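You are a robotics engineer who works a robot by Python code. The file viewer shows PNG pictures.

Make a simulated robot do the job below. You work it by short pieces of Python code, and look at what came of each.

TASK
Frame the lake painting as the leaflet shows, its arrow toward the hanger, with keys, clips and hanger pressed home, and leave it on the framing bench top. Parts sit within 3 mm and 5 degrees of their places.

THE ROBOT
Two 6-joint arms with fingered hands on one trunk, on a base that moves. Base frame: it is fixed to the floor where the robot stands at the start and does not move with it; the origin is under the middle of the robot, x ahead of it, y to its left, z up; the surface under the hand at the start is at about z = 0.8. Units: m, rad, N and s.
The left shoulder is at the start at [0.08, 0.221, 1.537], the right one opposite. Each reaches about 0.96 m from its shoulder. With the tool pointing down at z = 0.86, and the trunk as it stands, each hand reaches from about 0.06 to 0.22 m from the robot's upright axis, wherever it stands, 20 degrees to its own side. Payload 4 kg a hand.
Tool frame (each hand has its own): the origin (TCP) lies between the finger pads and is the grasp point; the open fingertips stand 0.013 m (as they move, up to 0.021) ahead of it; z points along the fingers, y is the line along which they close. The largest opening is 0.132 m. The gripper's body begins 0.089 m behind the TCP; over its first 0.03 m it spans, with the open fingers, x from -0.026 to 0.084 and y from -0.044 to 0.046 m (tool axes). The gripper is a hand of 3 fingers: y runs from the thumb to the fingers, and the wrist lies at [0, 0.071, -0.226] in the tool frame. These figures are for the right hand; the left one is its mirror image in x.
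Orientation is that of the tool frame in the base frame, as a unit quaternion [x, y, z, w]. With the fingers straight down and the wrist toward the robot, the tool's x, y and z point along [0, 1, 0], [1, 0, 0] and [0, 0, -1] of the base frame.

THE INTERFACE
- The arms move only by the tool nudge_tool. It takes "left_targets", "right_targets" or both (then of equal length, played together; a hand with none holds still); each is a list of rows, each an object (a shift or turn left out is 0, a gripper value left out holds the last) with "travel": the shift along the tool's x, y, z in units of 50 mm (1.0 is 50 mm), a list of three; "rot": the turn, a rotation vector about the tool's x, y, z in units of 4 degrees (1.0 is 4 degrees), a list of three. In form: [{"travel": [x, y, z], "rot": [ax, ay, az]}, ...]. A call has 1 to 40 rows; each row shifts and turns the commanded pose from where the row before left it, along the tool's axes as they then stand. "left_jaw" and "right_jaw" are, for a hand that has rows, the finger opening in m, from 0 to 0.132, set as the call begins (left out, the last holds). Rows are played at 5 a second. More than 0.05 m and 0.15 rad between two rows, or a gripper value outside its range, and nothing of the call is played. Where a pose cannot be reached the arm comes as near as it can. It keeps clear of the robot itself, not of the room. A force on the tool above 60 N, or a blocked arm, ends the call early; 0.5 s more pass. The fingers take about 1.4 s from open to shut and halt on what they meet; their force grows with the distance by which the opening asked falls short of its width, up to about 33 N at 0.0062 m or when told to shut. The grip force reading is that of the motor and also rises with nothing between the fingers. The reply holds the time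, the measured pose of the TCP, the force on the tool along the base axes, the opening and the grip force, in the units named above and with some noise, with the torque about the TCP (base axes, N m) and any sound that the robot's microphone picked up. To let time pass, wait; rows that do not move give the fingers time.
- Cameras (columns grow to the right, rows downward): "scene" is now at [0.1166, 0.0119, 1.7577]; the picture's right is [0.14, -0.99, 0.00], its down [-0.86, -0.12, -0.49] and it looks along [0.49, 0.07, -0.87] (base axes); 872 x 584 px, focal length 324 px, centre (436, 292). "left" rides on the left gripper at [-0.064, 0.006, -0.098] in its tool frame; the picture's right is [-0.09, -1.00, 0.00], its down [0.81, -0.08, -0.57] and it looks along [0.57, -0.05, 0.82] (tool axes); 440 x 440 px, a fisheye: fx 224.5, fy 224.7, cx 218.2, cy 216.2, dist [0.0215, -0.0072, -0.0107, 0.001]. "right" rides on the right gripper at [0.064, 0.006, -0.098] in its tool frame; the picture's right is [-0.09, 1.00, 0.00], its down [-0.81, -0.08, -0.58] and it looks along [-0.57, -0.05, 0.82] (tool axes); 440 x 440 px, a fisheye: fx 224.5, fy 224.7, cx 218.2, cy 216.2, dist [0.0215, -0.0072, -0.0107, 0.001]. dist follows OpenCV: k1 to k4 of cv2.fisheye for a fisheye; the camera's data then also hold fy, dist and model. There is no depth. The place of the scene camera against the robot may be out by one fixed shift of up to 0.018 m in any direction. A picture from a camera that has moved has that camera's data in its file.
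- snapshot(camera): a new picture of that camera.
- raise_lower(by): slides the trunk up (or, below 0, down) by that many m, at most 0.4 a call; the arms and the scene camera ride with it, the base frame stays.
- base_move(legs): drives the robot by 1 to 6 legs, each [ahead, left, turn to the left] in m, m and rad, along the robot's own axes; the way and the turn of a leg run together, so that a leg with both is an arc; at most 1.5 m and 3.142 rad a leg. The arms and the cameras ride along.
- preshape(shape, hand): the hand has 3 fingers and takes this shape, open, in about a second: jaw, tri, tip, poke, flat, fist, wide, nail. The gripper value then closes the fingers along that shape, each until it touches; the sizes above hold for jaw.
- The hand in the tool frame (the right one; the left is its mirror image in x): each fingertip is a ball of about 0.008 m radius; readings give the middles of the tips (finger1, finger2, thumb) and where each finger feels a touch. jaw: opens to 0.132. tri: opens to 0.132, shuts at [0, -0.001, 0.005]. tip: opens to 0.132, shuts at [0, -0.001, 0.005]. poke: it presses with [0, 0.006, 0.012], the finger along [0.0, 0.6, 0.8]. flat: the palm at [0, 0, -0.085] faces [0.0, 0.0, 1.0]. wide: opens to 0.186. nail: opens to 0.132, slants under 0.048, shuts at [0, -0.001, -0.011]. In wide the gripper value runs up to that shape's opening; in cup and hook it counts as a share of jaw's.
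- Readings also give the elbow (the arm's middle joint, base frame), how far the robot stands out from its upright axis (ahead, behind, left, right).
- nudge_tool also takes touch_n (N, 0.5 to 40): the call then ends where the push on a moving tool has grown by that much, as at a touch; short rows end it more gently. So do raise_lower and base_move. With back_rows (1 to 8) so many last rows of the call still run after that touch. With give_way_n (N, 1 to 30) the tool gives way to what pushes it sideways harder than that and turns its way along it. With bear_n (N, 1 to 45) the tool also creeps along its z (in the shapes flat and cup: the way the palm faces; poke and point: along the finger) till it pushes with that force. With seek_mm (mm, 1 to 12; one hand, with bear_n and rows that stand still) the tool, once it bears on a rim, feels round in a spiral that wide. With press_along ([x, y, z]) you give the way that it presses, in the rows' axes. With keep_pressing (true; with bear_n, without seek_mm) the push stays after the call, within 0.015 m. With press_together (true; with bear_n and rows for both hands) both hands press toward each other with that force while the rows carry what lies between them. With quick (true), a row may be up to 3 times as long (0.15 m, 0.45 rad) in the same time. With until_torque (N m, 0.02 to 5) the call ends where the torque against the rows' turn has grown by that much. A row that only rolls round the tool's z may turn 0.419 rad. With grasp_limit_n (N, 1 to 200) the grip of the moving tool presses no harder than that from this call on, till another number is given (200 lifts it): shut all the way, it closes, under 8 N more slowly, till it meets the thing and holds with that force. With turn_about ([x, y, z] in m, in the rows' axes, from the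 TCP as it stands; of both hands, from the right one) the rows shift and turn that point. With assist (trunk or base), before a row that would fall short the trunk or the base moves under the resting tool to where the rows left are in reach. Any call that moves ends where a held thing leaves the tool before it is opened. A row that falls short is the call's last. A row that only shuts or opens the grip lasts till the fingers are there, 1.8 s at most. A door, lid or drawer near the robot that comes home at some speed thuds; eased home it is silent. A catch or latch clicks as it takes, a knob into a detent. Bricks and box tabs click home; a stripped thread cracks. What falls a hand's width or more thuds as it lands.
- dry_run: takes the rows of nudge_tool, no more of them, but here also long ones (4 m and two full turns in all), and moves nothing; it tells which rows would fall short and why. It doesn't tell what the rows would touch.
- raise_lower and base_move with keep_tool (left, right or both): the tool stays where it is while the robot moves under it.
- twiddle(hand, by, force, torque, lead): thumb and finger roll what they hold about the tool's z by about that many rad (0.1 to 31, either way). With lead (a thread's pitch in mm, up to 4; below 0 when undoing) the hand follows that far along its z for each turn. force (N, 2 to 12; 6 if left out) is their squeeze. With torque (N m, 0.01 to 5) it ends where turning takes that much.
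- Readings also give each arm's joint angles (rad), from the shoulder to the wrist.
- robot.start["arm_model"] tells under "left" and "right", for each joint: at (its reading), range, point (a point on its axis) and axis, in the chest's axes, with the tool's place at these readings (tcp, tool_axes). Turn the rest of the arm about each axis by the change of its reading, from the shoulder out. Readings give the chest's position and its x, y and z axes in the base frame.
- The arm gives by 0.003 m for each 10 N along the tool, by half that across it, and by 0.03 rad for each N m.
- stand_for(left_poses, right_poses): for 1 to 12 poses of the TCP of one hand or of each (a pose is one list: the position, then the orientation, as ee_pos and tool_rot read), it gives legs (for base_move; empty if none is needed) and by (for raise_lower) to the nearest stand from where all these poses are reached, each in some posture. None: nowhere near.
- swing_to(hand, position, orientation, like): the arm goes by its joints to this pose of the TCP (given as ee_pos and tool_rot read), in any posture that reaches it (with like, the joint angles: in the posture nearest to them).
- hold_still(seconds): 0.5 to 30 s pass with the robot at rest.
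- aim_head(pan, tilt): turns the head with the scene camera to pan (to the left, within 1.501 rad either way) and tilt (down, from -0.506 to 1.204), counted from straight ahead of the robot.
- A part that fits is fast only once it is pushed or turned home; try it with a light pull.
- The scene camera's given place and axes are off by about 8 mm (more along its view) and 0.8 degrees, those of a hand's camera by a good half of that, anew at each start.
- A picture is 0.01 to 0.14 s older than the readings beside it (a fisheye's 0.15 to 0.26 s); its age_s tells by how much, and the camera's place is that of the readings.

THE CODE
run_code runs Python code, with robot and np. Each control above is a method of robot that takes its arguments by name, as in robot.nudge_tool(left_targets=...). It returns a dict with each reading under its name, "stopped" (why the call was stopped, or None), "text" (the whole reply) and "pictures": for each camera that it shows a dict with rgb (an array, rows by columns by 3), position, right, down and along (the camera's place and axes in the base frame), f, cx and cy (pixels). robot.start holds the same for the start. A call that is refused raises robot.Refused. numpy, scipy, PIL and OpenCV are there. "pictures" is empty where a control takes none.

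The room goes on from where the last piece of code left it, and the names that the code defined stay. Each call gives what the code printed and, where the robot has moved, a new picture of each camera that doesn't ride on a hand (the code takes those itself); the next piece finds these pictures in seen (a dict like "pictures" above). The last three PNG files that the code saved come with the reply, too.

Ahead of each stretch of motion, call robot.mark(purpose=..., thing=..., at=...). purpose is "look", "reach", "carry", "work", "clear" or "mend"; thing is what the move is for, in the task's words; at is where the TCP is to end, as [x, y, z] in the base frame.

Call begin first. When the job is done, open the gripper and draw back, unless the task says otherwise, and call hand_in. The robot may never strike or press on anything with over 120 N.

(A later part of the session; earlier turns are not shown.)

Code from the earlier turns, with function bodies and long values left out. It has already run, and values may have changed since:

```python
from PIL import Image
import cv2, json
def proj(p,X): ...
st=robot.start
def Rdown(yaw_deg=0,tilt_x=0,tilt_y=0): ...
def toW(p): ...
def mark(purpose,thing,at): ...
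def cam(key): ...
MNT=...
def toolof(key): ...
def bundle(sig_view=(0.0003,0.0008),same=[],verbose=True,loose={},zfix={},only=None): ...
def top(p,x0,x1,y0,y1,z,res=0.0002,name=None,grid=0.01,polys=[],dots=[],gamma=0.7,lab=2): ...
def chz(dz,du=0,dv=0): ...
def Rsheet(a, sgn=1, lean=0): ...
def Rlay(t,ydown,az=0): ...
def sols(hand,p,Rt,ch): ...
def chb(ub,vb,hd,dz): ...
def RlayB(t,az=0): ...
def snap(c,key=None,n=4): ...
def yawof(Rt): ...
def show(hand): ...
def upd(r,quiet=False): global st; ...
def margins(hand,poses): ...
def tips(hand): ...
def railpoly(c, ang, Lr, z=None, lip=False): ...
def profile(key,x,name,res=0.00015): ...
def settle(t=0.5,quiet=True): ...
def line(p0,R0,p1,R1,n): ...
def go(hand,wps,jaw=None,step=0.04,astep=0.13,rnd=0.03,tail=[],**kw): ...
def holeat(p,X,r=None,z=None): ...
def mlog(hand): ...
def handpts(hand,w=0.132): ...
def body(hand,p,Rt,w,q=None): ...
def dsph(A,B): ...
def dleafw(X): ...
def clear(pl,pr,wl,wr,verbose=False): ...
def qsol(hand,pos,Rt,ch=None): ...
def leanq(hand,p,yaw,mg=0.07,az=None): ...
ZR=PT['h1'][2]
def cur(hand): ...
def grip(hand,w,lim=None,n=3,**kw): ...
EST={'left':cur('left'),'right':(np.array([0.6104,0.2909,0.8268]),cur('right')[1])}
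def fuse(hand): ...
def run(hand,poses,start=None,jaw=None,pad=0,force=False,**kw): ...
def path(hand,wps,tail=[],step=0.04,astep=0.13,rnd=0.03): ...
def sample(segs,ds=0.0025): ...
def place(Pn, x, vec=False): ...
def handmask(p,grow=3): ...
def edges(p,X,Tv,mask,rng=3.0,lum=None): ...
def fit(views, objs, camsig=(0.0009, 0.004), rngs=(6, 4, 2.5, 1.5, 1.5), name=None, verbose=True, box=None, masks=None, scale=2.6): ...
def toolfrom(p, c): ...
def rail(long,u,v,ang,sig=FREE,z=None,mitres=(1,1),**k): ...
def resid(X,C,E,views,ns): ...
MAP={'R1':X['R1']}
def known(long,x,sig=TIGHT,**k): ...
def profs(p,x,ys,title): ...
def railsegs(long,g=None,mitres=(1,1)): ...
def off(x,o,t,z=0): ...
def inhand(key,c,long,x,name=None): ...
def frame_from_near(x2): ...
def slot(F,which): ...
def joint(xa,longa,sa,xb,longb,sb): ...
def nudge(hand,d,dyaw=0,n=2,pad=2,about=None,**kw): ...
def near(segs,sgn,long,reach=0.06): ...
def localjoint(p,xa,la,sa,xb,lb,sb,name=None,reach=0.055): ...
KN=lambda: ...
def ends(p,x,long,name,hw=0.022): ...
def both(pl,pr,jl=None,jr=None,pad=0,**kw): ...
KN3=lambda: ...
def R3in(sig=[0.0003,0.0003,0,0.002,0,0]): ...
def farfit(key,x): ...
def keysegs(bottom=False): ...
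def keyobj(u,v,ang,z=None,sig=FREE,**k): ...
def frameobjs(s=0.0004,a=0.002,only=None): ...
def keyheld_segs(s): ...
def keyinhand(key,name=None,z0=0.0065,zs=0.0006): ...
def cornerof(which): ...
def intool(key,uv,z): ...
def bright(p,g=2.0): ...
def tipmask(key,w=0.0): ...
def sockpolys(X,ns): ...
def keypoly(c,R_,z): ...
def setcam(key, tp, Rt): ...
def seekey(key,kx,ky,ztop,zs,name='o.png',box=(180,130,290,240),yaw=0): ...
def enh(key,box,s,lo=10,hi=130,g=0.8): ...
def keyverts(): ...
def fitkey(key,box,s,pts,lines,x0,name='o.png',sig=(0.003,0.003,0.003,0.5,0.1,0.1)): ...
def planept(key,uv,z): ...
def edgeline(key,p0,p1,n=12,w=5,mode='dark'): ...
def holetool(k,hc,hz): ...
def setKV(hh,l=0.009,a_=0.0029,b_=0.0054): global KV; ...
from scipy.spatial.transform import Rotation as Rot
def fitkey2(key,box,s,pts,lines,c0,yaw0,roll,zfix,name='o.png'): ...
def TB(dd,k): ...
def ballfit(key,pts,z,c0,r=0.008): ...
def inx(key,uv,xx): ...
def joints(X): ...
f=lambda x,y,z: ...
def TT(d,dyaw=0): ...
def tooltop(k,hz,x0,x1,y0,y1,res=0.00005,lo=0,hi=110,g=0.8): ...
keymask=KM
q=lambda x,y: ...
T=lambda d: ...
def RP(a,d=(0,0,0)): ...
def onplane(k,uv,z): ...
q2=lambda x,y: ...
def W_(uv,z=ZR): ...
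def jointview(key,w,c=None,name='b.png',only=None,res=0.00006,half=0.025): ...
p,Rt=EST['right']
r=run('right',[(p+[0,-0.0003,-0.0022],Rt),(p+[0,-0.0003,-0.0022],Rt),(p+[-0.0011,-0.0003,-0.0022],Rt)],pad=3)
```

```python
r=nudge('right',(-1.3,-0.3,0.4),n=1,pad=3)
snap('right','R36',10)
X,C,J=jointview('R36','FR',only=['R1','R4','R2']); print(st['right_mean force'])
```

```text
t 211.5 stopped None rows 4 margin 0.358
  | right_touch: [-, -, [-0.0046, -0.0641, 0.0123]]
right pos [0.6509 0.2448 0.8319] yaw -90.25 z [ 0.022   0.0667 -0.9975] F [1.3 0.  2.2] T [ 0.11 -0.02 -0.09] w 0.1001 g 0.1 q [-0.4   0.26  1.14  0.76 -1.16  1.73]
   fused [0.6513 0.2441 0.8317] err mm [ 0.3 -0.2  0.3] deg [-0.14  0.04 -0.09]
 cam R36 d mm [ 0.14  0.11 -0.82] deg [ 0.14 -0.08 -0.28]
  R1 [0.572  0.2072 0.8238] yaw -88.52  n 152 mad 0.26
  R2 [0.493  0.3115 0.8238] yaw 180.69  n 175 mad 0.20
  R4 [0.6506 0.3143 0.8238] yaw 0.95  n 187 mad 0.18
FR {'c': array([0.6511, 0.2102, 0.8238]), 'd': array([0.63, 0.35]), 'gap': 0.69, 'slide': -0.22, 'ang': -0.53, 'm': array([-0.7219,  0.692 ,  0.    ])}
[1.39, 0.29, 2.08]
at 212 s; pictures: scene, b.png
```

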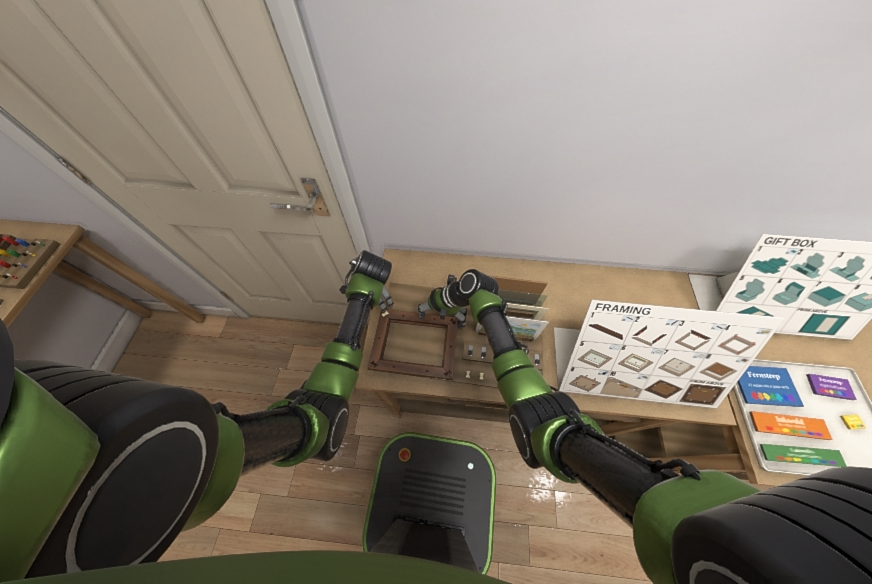

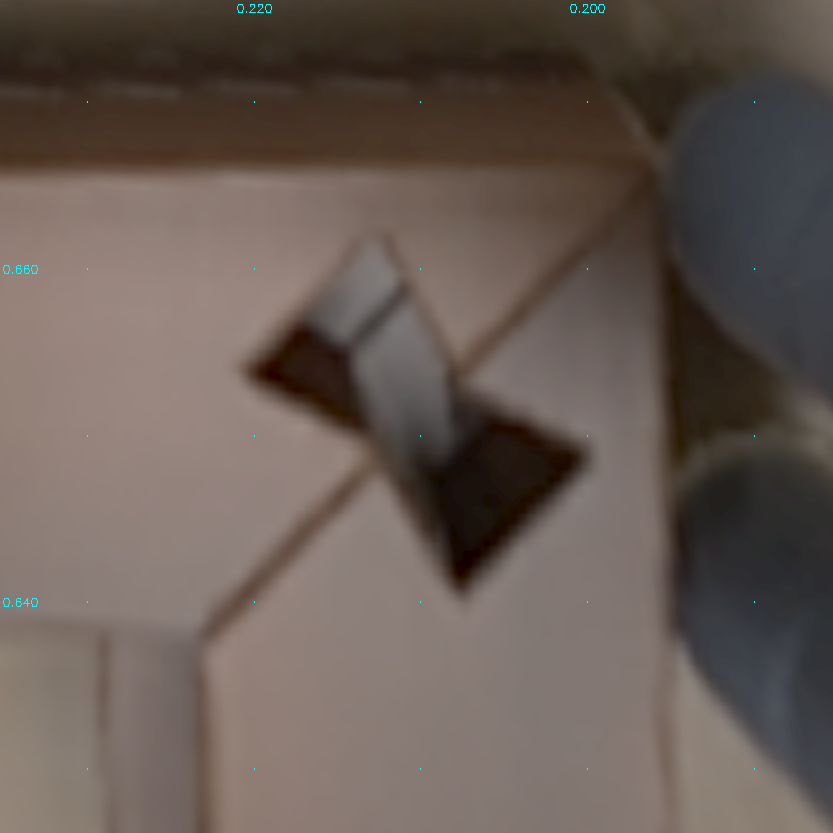

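```python
p,Rt=EST['right']
R1_=Rdown(-90)
mark('reach','bow-tie key',[0.4998,0.111,0.8228])
poses=[(p+[0.0008,0,0.0015],Rt),(p+[0.0008,-0.0003,0.005],Rt)]
poses+=line(*poses[-1],np.array([0.63,0.238,0.856]),R1_,2)
r=run('right',poses,pad=0)
r=upd(robot.preshape(shape='tip',hand='right')); EST['right']=fuse('right'); show('right'); print(tips('right'))
snap('right','R37',10)
X,C,J=jointview('R37','FR',only=['R1','R4','R2'])
Image.fromarray(cam('R37')['rgb']).resize((880,880),Image.LANCZOS).save('a.png')
```

```text
t 213.0 stopped None rows 4 margin 0.362
right pos [0.6282 0.2386 0.8551] yaw -89.72 z [-0.0003 -0.006  -1.    ] F [-0.8  0.7 -0.1] T [-0.01 -0.02  0.  ] w 0.1011 g 0.1 q [-0.43  0.2   1.31  0.66 -1.26  1.87]
   fused [0.6284 0.2384 0.8557] err mm [-1.6  0.4 -0.3] deg [-0.3   0.02  0.26]
t 213.9 stopped None
right pos [0.6299 0.2381 0.8561] yaw -89.72 z [-0.0003 -0.006  -1.    ] F [0.1 0.7 0.1] T [-0.01  0.01 -0.03] w 0.1302 g 0.1 q [-0.43  0.2   1.31  0.66 -1.26  1.86]
[[ 0.012   0.074   0.0054]
 [-0.0122  0.0741  0.0049]
 [-0.0001 -0.0748  0.005 ]]
 cam R37 d mm [ 0.46 -0.08 -0.94] deg [ 0.22  0.21 -0.31]
  R1 [0.5719 0.2073 0.8238] yaw -88.59  n 152 mad 0.27
  R2 [0.4926 0.3116 0.8238] yaw 180.85  n 167 mad 0.12
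  R4 [0.6504 0.3144 0.8238] yaw 1.05  n 201 mad 0.23
FR {'c': array([0.6511, 0.2103, 0.8238]), 'd': array([0.67, 0.41]), 'gap': 0.76, 'slide': -0.2, 'ang': -0.36, 'm': array([-0.7221,  0.6917,  0.    ])}
at 214 s; pictures: scene, b.png, a.png
```

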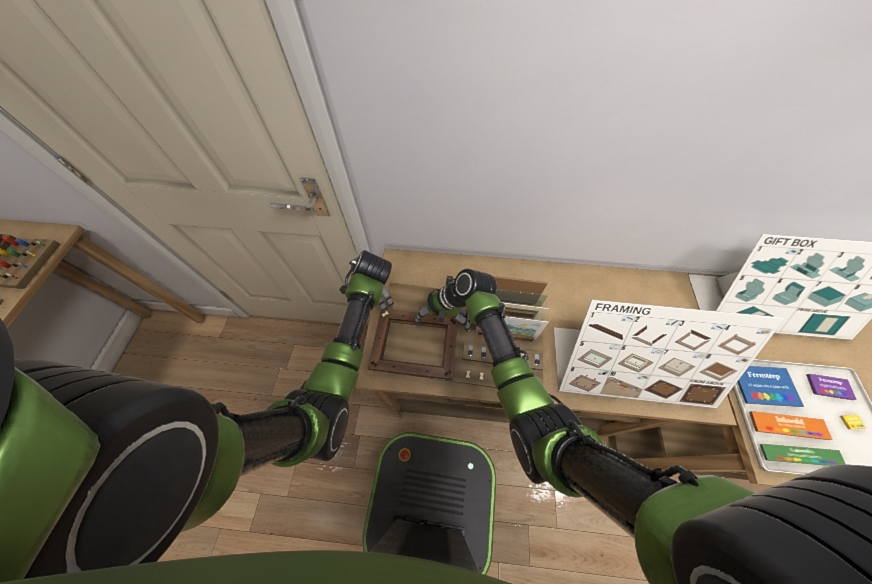

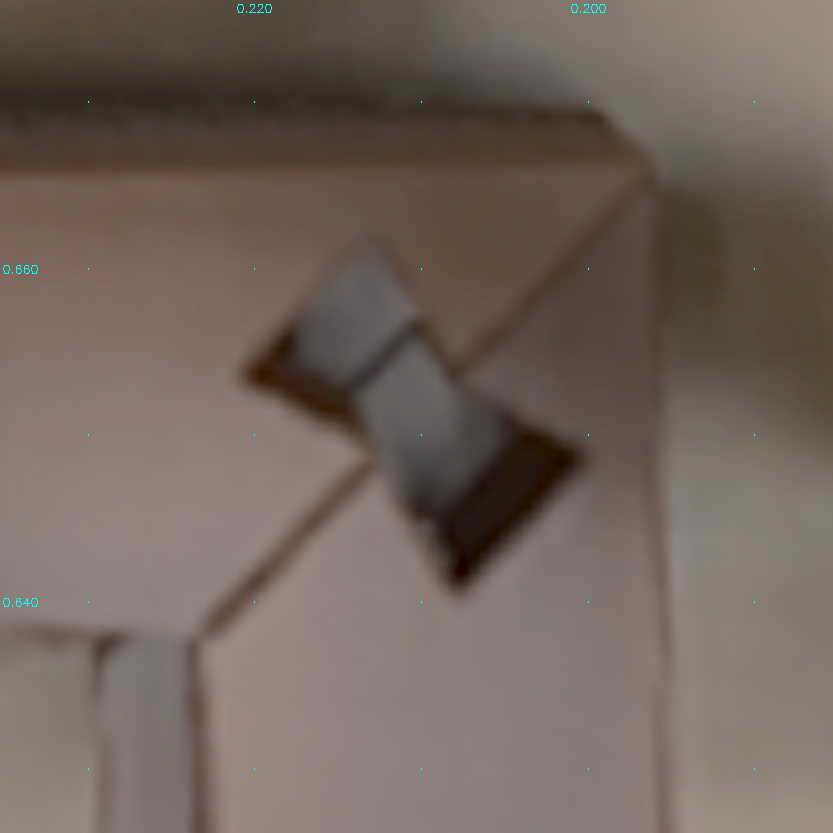

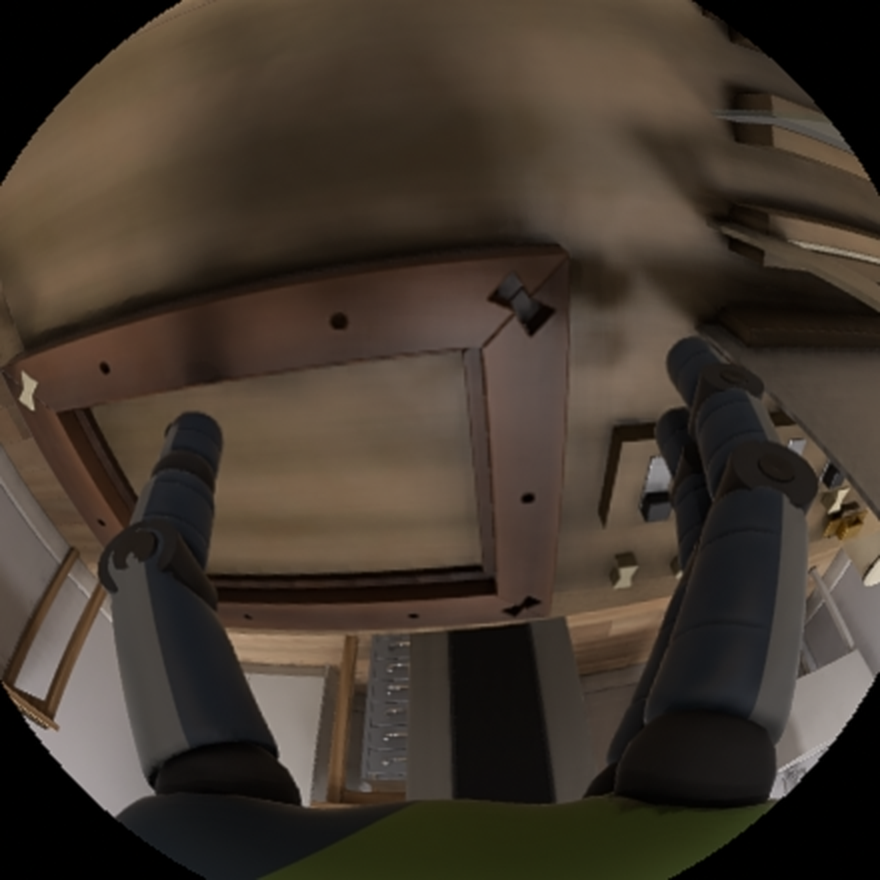

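```python
for k_ in ('R1','R4'): MAP[k_]=X[k_].copy()
MAP['R2']=X['R2'].copy()
Rk=Rdown(-90)
tgt=np.array([0.4998,0.111,0.840])
poses=path('right',[(np.array([0.535,0.205,0.866]),Rk),(np.array([0.4998,0.111,0.858]),Rk)],tail=[(tgt,Rk,2)])
o=clear([EST['left']]*len(poses),poses,0.1,0.10); print(len(poses),margins('right',poses))
if o[0]>0.02 and o[2]>0.012:
    mark('reach','bow-tie key',[0.4998,0.111,0.8228])
    r=run('right',poses,jaw=0.016,pad=3)
    snap('right','R38',10); print(tips('right'))
    Image.fromarray(cam('R38')['rgb']).resize((880,880),Image.LANCZOS).save('a.png')
    Image.fromarray(tooltop('R38',EST['right'][0][2]-0.8175,-0.025,0.025,-0.025,0.025,res=0.00006,hi=140)).save('b.png')
```

```text
clear: arms 0.085 sheetsL 0.233 sheetsR 0.007 leaflet 0.112 lowL 0.853 lowR 0.827
8 (0.586, 0.12)
at 214 s; pictures: none, as the robot has not moved
```

```python
poses=path('right',[(np.array([0.515,0.222,0.864]),Rk),(np.array([0.4998,0.111,0.858]),Rk)],tail=[(tgt,Rk,2)],rnd=0.05)
o=clear([EST['left']]*len(poses),poses,0.1,0.10,verbose=True); print(len(poses),margins('right',poses))
if o[0]>0.02 and o[2]>0.012:
    mark('reach','bow-tie key',[0.4998,0.111,0.8228])
    r=run('right',poses,jaw=0.016,pad=3)
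    snap('right','R38',10); print(tips('right'))
    Image.fromarray(cam('R38')['rgb']).resize((880,880),Image.LANCZOS).save('a.png')
    Image.fromarray(tooltop('R38',EST['right'][0][2]-0.8175,-0.025,0.025,-0.025,0.025,res=0.00006,hi=140)).save('b.png')
```

```text
[0.694 0.45  0.866] [0.592 0.232 0.859] [0.084 0.233 0.016 0.19  0.853 0.845]
[0.694 0.45  0.866] [0.555 0.227 0.861] [0.108 0.233 0.044 0.194 0.853 0.848]
[0.694 0.45  0.866] [0.527 0.212 0.862] [0.132 0.233 0.053 0.19  0.853 0.849]
[0.694 0.45  0.866] [0.511 0.186 0.862] [0.162 0.233 0.04  0.173 0.853 0.849]
[0.694 0.45  0.866] [0.505 0.149 0.86 ] [0.195 0.233 0.031 0.145 0.853 0.847]
[0.694 0.45  0.866] [0.5   0.111 0.858] [0.23  0.233 0.035 0.118 0.853 0.845]
[0.694 0.45  0.866] [0.5   0.111 0.849] [0.233 0.233 0.032 0.115 0.853 0.836]
[0.694 0.45  0.866] [0.5   0.111 0.84 ] [0.237 0.233 0.03  0.112 0.853 0.827]
clear: arms 0.084 sheetsL 0.233 sheetsR 0.016 leaflet 0.112 lowL 0.853 lowR 0.827
8 (0.586, 0.13)
t 216.5 stopped None rows 11 margin 0.586
right pos [0.4987 0.1108 0.8406] yaw -90.18 z [-0.0079  0.0025 -1.    ] F [0.2 0.3 0.5] T [-0.02 -0.01  0.  ] w 0.0152 g 0.0 q [-0.21 -0.24  1.74  0.7  -1.39  1.69]
   fused [0.4986 0.1103 0.8405] err mm [-1.2 -0.7  0.5] deg [ 0.1   0.43 -0.22]
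[[ 0.0115  0.0163  0.0049]
 [-0.0116  0.0155  0.0054]
 [ 0.     -0.0164  0.0039]]
at 217 s; pictures: scene, a.png, b.png
```

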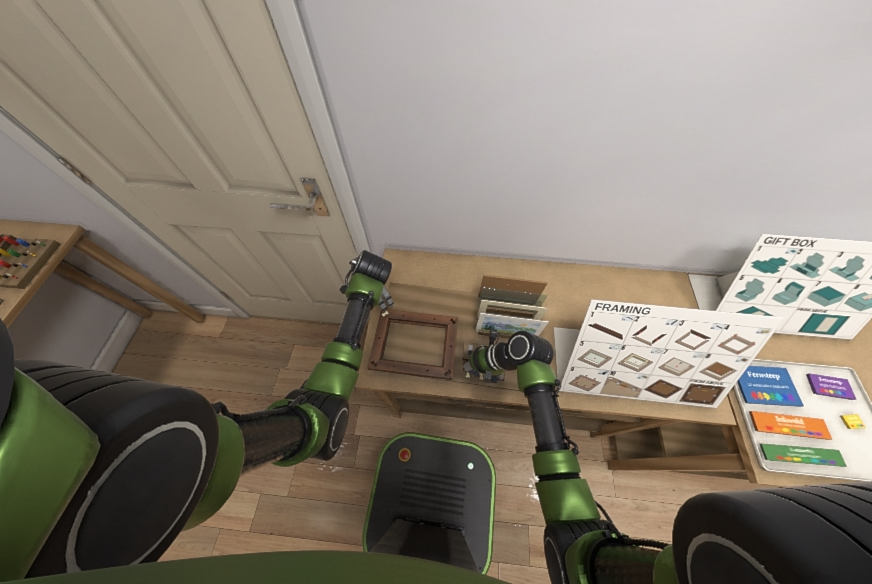

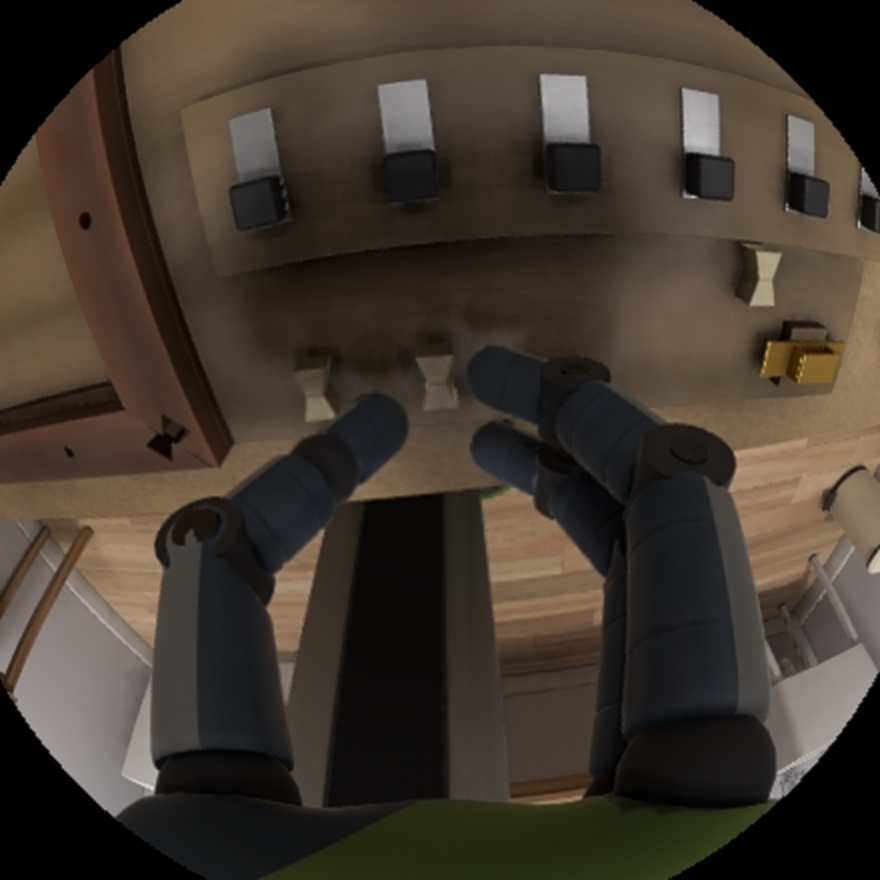

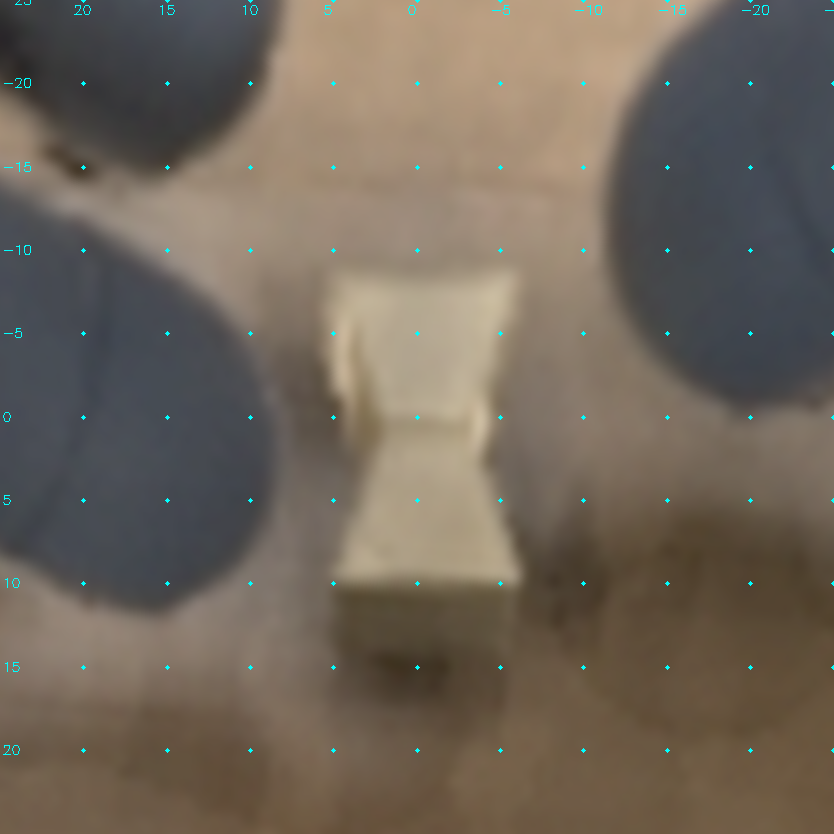

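```python
box=(170,160,270,250); s=10
Image.fromarray(enh('R38',box,s,10,130,0.8)).save('a.png')
def silh(key,c,r,angs,z=None):
    # edge points of a ball's outline along rays from its projected centre
    tp,Rt=toolof(key); pp=cam(key); im=pp['rgb'].astype(np.float32); g=(im[...,0]-im[...,2])+0.5*im.mean(2)
    u0=proj(pp,tp+Rt@np.array(c)); rp=r/np.linalg.norm(tp+Rt@np.array(c)-pp['position'])*224.5; out=[]
    for a in np.radians(angs):
        d=np.array([np.cos(a),np.sin(a)]); ts=np.arange(rp-4,rp+5,0.1); P=(u0+ts[:,None]*d).astype(np.float32)
        v=cv2.remap(g,P[:,0][None],P[:,1][None],cv2.INTER_CUBIC)[0]; dv=np.gradient(cv2.GaussianBlur(v[None],(0,0),4)[0]); out.append(P[np.argmax(dv[5:-5])+5])
    return np.array(out)
T=tips('right')
for nm,c,angs in (('f1',T[0],range(120,270,15)),('f2',T[1],range(130,270,15)),('th',T[2],range(-90,50,15))):
    pts=silh('R38',c,0.0077,list(angs)); print(nm,c*1e3,ballfit('R38',pts,c[2],c[:2],r=0.0077))
```

```text
f1 [11.5 16.3  4.9] (array([11.3, 15.5]), array([ 0.27, -0.02, -0.26, -0.08, -0.12,  0.32,  0.08, -0.06, -0.07,  0.04]))
f2 [-11.6  15.5   5.4] (array([-12.1,  15.4]), array([-0.13,  0.06, -0.01,  0.16, -0.12,  0.05, -0.13,  0.01,  0.14, -0.1 ]))
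th [  0.  -16.4   3.9] (array([  0. , -16.3]), array([ 0.69,  0.22,  0.15, -0.3 , -0.2 , -0.31, -0.19, -0.02,  0.27,  0.78]))
at 217 s; pictures: a.png
```

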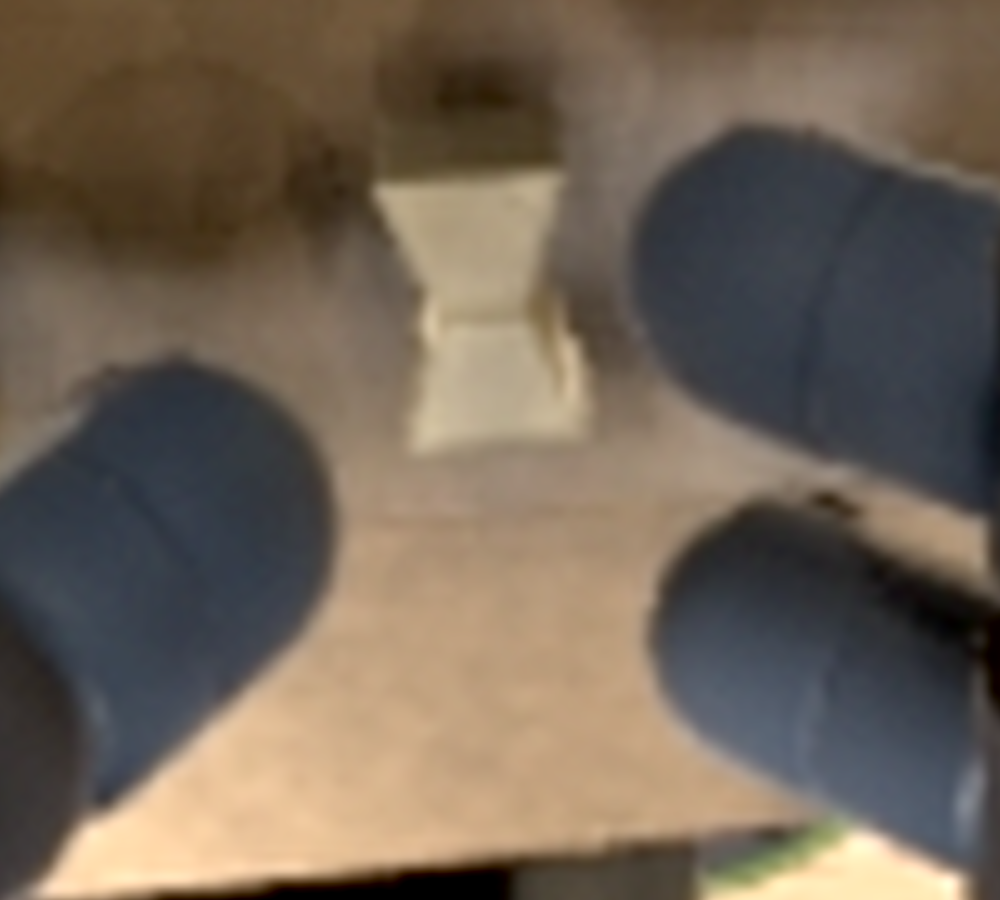

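```python
def tmove(hand,d,n=2,pad=2,rot=(0,0,0),**kw):
    p,Rt=EST[hand]; R2_=Rt@Rot.from_rotvec(np.radians(rot)).as_matrix()
    return run(hand,line(p,Rt,p+Rt@np.array(d)*1e-3,R2_,n),pad=pad,**kw)
p,Rt=EST['right']
poses=[(p+Rt@np.array(d)*1e-3,Rt) for d in ((1.0,1.05,7),(1.0,1.05,13),(1.0,1.05,17.7))]
r=run('right',poses,pad=3,touch_n=3)
snap('right','R39',10); print(tips('right'))
Image.fromarray(tooltop('R39',0.0053,-0.025,0.025,-0.025,0.025,res=0.00006,hi=140)).save('b.png')
```

```text
t 218.0 stopped None rows 6 margin 0.63
right pos [0.4996 0.1102 0.8223] yaw -90.18 z [-0.0079  0.0025 -1.    ] F [-0.1  1.3 -0.7] T [-0.02  0.    0.  ] w 0.016 g 0.0 q [-0.2  -0.22  1.67  0.7  -1.35  1.65]
   fused [0.4998 0.1094 0.822 ] err mm [-0.  -0.1 -0.6] deg [ 0.01 -0.06  0.02]
[[ 0.0115  0.0163  0.0049]
 [-0.0116  0.0155  0.0054]
 [ 0.     -0.0164  0.0039]]
at 218 s; pictures: scene, b.png
```

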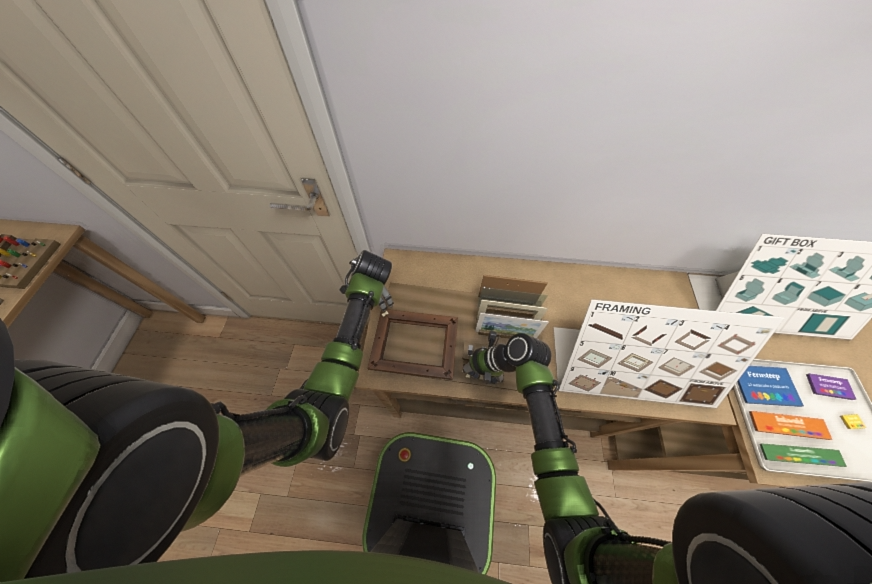

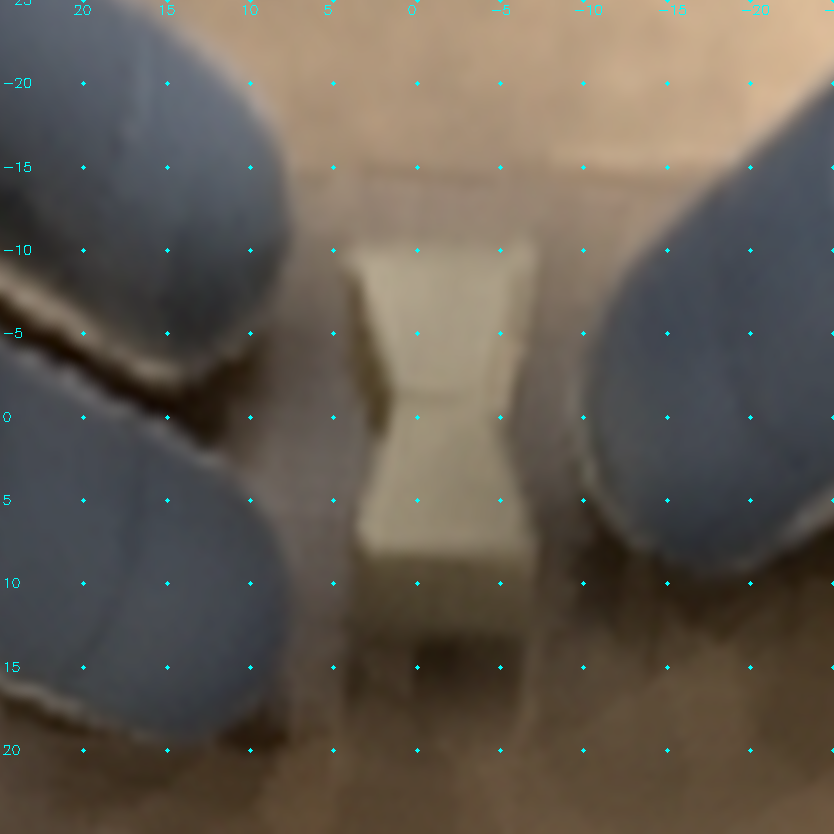

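```python
r=grip('right',0.002,lim=4,n=4)
snap('right','R40',10)
Image.fromarray(np.hstack([tooltop('R39',0.0048,-0.02,0.02,-0.02,0.02,res=0.00006,hi=140),tooltop('R40',0.0048,-0.02,0.02,-0.02,0.02,res=0.00006,hi=140)])).save('b.png')
```

```text
t 219.6 stopped None
  | right_touch: [[0.0098, 0.0039, 0.0053], [-0.0076, 0.0052, 0.0055], [-0.0013, -0.0046, 0.0039]]
right pos [0.4995 0.1102 0.8224] yaw -90.18 z [-0.0079  0.0025 -1.    ] F [-1.2 -1.3  0.1] T [-0.01  0.02 -0.01] w 0.0048 g 4.1 q [-0.2  -0.22  1.67  0.7  -1.35  1.65]
   tips [[0.0122, 0.0109, 0.0049], [-0.0122, 0.0106, 0.0052], [0.0005, -0.0112, 0.004]]
at 220 s; pictures: scene, b.png
```

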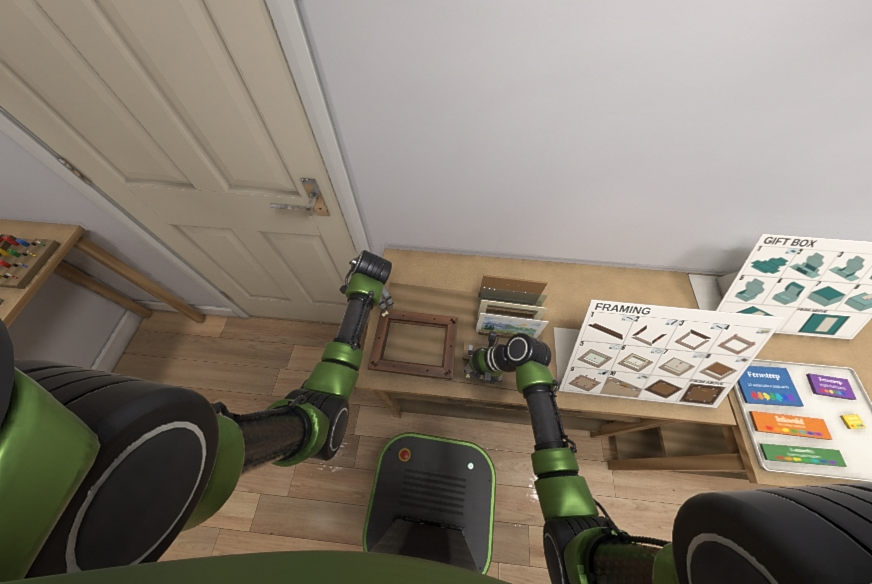

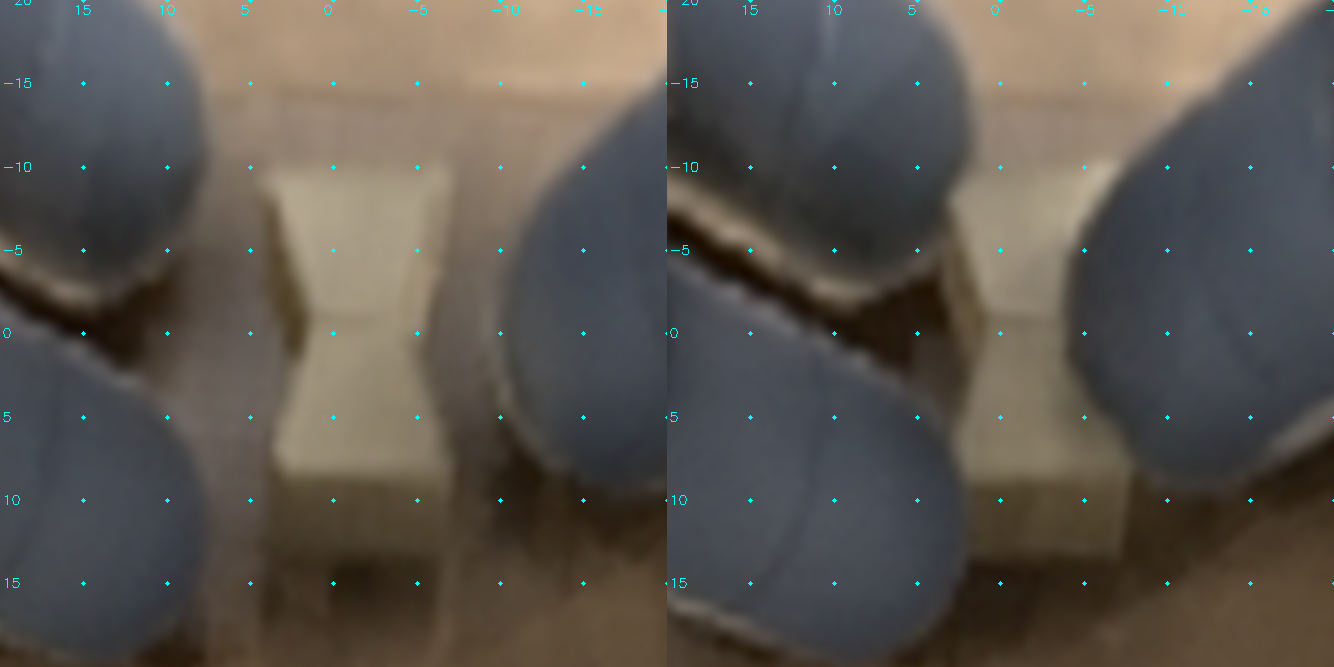

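```python
p,Rt=EST['right']
Jc=J['c'].copy(); yawS=np.degrees(np.arctan2(-J['m'][1],-J['m'][0])); print(Jc,yawS)
Rf=Rdown(yawS)
kin=np.array([-0.0008,-0.0019,0.0163])
pf=np.r_[Jc[:2],ZR+0.025]-Rf@kin
poses=[(p+[0,0,0.006],Rt)]
EST['right']=poses[0]
poses+=path('right',[(np.array([0.502,0.118,0.862]),Rt),(np.array([0.53,0.215,0.868]),Rdown(-75)),(pf,Rf)],tail=[],rnd=0.05)
EST['right']=(p,Rt)
o=clear([EST['left']]*len(poses),poses,0.1,0.005,verbose=True); print(len(poses),margins('right',poses))
if o[0]>0.02 and o[2]>0.012:
    mark('carry','bow-tie key',pf-[0,0,0.026])
    r=run('right',poses,pad=3)
    snap('right','R41',10)
    Image.fromarray(cam('R41')['rgb']).resize((880,880),Image.LANCZOS).save('a.png')
    Image.fromarray(np.hstack([tooltop('R40',0.0048,-0.02,0.02,-0.02,0.02,res=0.00006,hi=140),tooltop('R41',0.0048,-0.02,0.02,-0.02,0.02,res=0.00006,hi=140)])).save('b.png')
```

```text
[0.6511 0.2103 0.8238] -43.7684279131048
[0.694 0.45  0.866] [0.5   0.109 0.829] [0.242 0.233 0.03  0.106 0.853 0.815]
[0.694 0.45  0.866] [0.504 0.123 0.86 ] [0.217 0.233 0.031 0.124 0.853 0.847]
[0.694 0.45  0.866] [0.513 0.158 0.864] [0.183 0.233 0.028 0.145 0.853 0.851]
[0.694 0.45  0.866] [0.526 0.19  0.866] [0.149 0.233 0.048 0.167 0.853 0.853]
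[0.694 0.45  0.866] [0.544 0.209 0.867] [0.124 0.233 0.047 0.177 0.853 0.854]
[0.694 0.45  0.866] [0.57  0.213 0.867] [0.111 0.233 0.032 0.177 0.853 0.854]
[0.694 0.45  0.866] [0.597 0.212 0.866] [0.106 0.233 0.018 0.175 0.853 0.853]
[0.694 0.45  0.866] [0.625 0.211 0.866] [0.105 0.233 0.017 0.18  0.853 0.853]
[0.694 0.45  0.866] [0.653 0.21  0.865] [0.107 0.233 0.018 0.181 0.853 0.852]
clear: arms 0.105 sheetsL 0.233 sheetsR 0.017 leaflet 0.106 lowL 0.853 lowR 0.815
9 (0.262, 0.17)
t 222.4 stopped None rows 12 margin 0.262
  | right_touch: [[0.0097, 0.0044, 0.0048], [-0.008, 0.0057, 0.0048], [-0.0006, -0.0039, 0.0041]]
right pos [0.654  0.2119 0.8657] yaw -43.52 z [ 0.0032 -0.0031 -1.    ] F [ 0.   0.3 -0.5] T [ 0.    0.   -0.03] w 0.0048 g 3.9 q [-0.36  0.4   1.05  0.63 -1.76  1.14]
   fused [0.6538 0.2117 0.8657] err mm [0.7 2.2 0.6] deg [-0.05 -0.25  0.18]
at 222 s; pictures: scene, a.png, b.png
```

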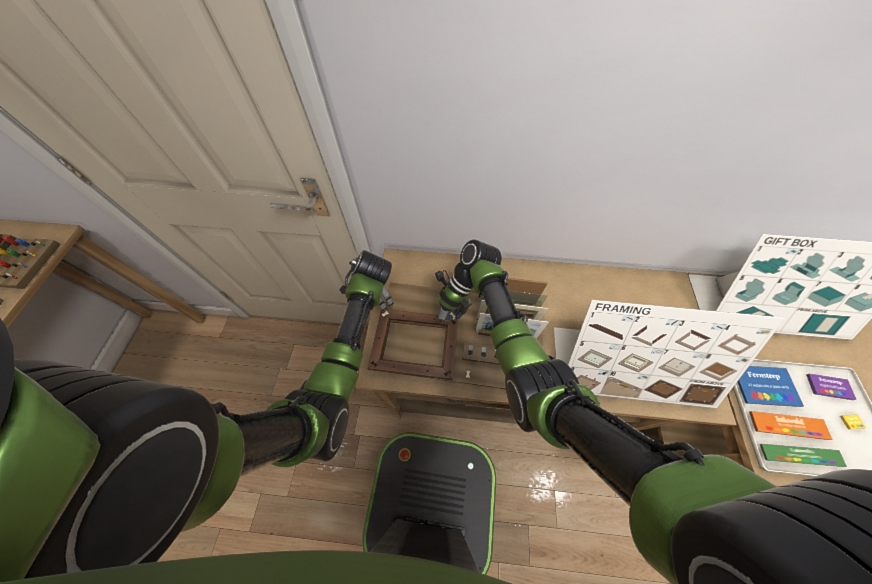

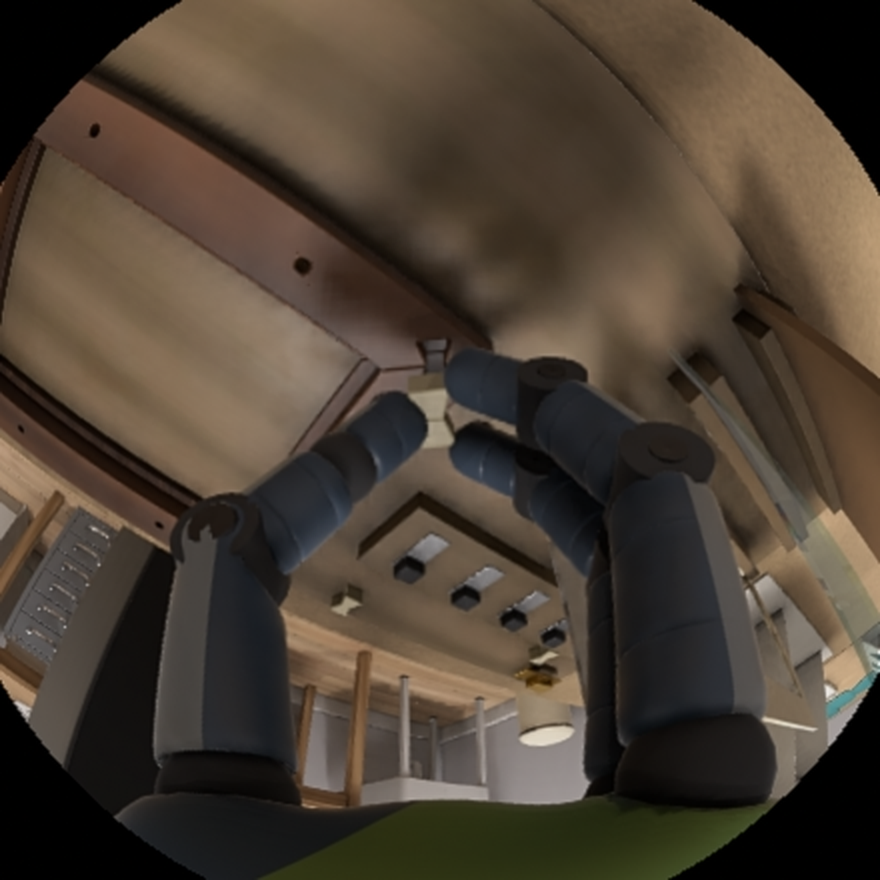

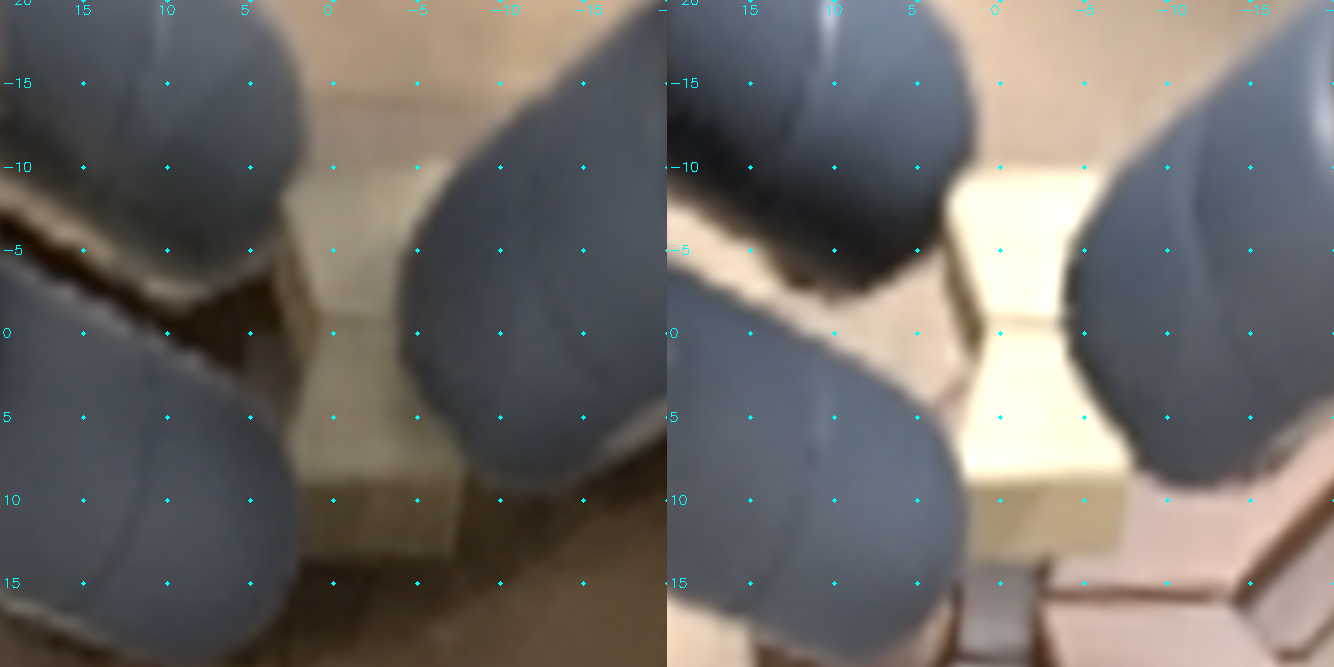

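```python
tp,Rt=toolof('R41')
X,C,E=fit(['R41'],frameobjs(0.0004,0.003),camsig=(0.0015,0.004),masks={'R41':keymask('R41',tp+Rt@[0,-0.002,0.012],17)},name='a.png',scale=2.4)
def toolofcam(p,c):
    m,Rm=MNT[c]; 
    return None
# tool pose implied by the fitted camera
def fitted_tool(key,C):
    tp,Rt=toolof(key); a,b=cam(key),C[key]
    Ra=np.array([a['right'],a['down'],a['along']]).T; Rb=np.array([b['right'],b['down'],b['along']]).T
    D=Rb@np.linalg.inv(Ra); D=Rot.from_matrix(D).as_matrix()
    return b['position']+D@(tp-a['position']),D@Rt
tpf,Rtf=fitted_tool('R41',C); print(tp,tpf,yawof(Rtf),Rtf[:,2])
a_,la,sa,b_,lb,sb=cornerof('FR'); J=joint(X[a_],la,sa,X[b_],lb,sb); print(J)
sc=Rtf.T@(J['c']-tpf); print('socket in tool',sc*1e3,'yaw diff',np.degrees(np.arctan2(-J['m'][1],-J['m'][0]))-yawof(Rtf))
Image.fromarray(tooltop('R41',sc[2],-0.015,0.025,-0.03,0.02,res=0.00005,hi=150)).save('b.png')
Image.fromarray(enh('R41',(196,160,236,230),15,10,200,0.8)).save('c.png')
```

```text
cam R41 d mm [ 0.3  -1.05 -3.9 ] deg [-0.18  0.76 -0.21]
  R1 [0.5719 0.2075 0.8238] yaw -88.56  n 19 mad 0.25
  R2 [0.4936 0.3113 0.8238] yaw 180.80  n 114 mad 0.08
  R3 [0.5712 0.4175 0.8238] yaw 90.80  n 0 mad -1.00
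  R4 [0.6494 0.3145 0.8238] yaw 1.11  n 148 mad 0.26
[0.6536 0.2116 0.8658] [0.6524 0.2104 0.8627] -43.86211533681081 [-0.0078 -0.0018 -1.    ]
{'c': array([0.6507, 0.2105, 0.8238]), 'd': array([-0.22,  0.22]), 'gap': 0.01, 'slide': 0.31, 'ang': -0.34, 'm': array([-0.7227,  0.6912,  0.    ])}
socket in tool [-0.8692 -1.1215 38.8407] yaw diff 0.13735917731255398
at 222 s; pictures: a.png, b.png, c.png
```

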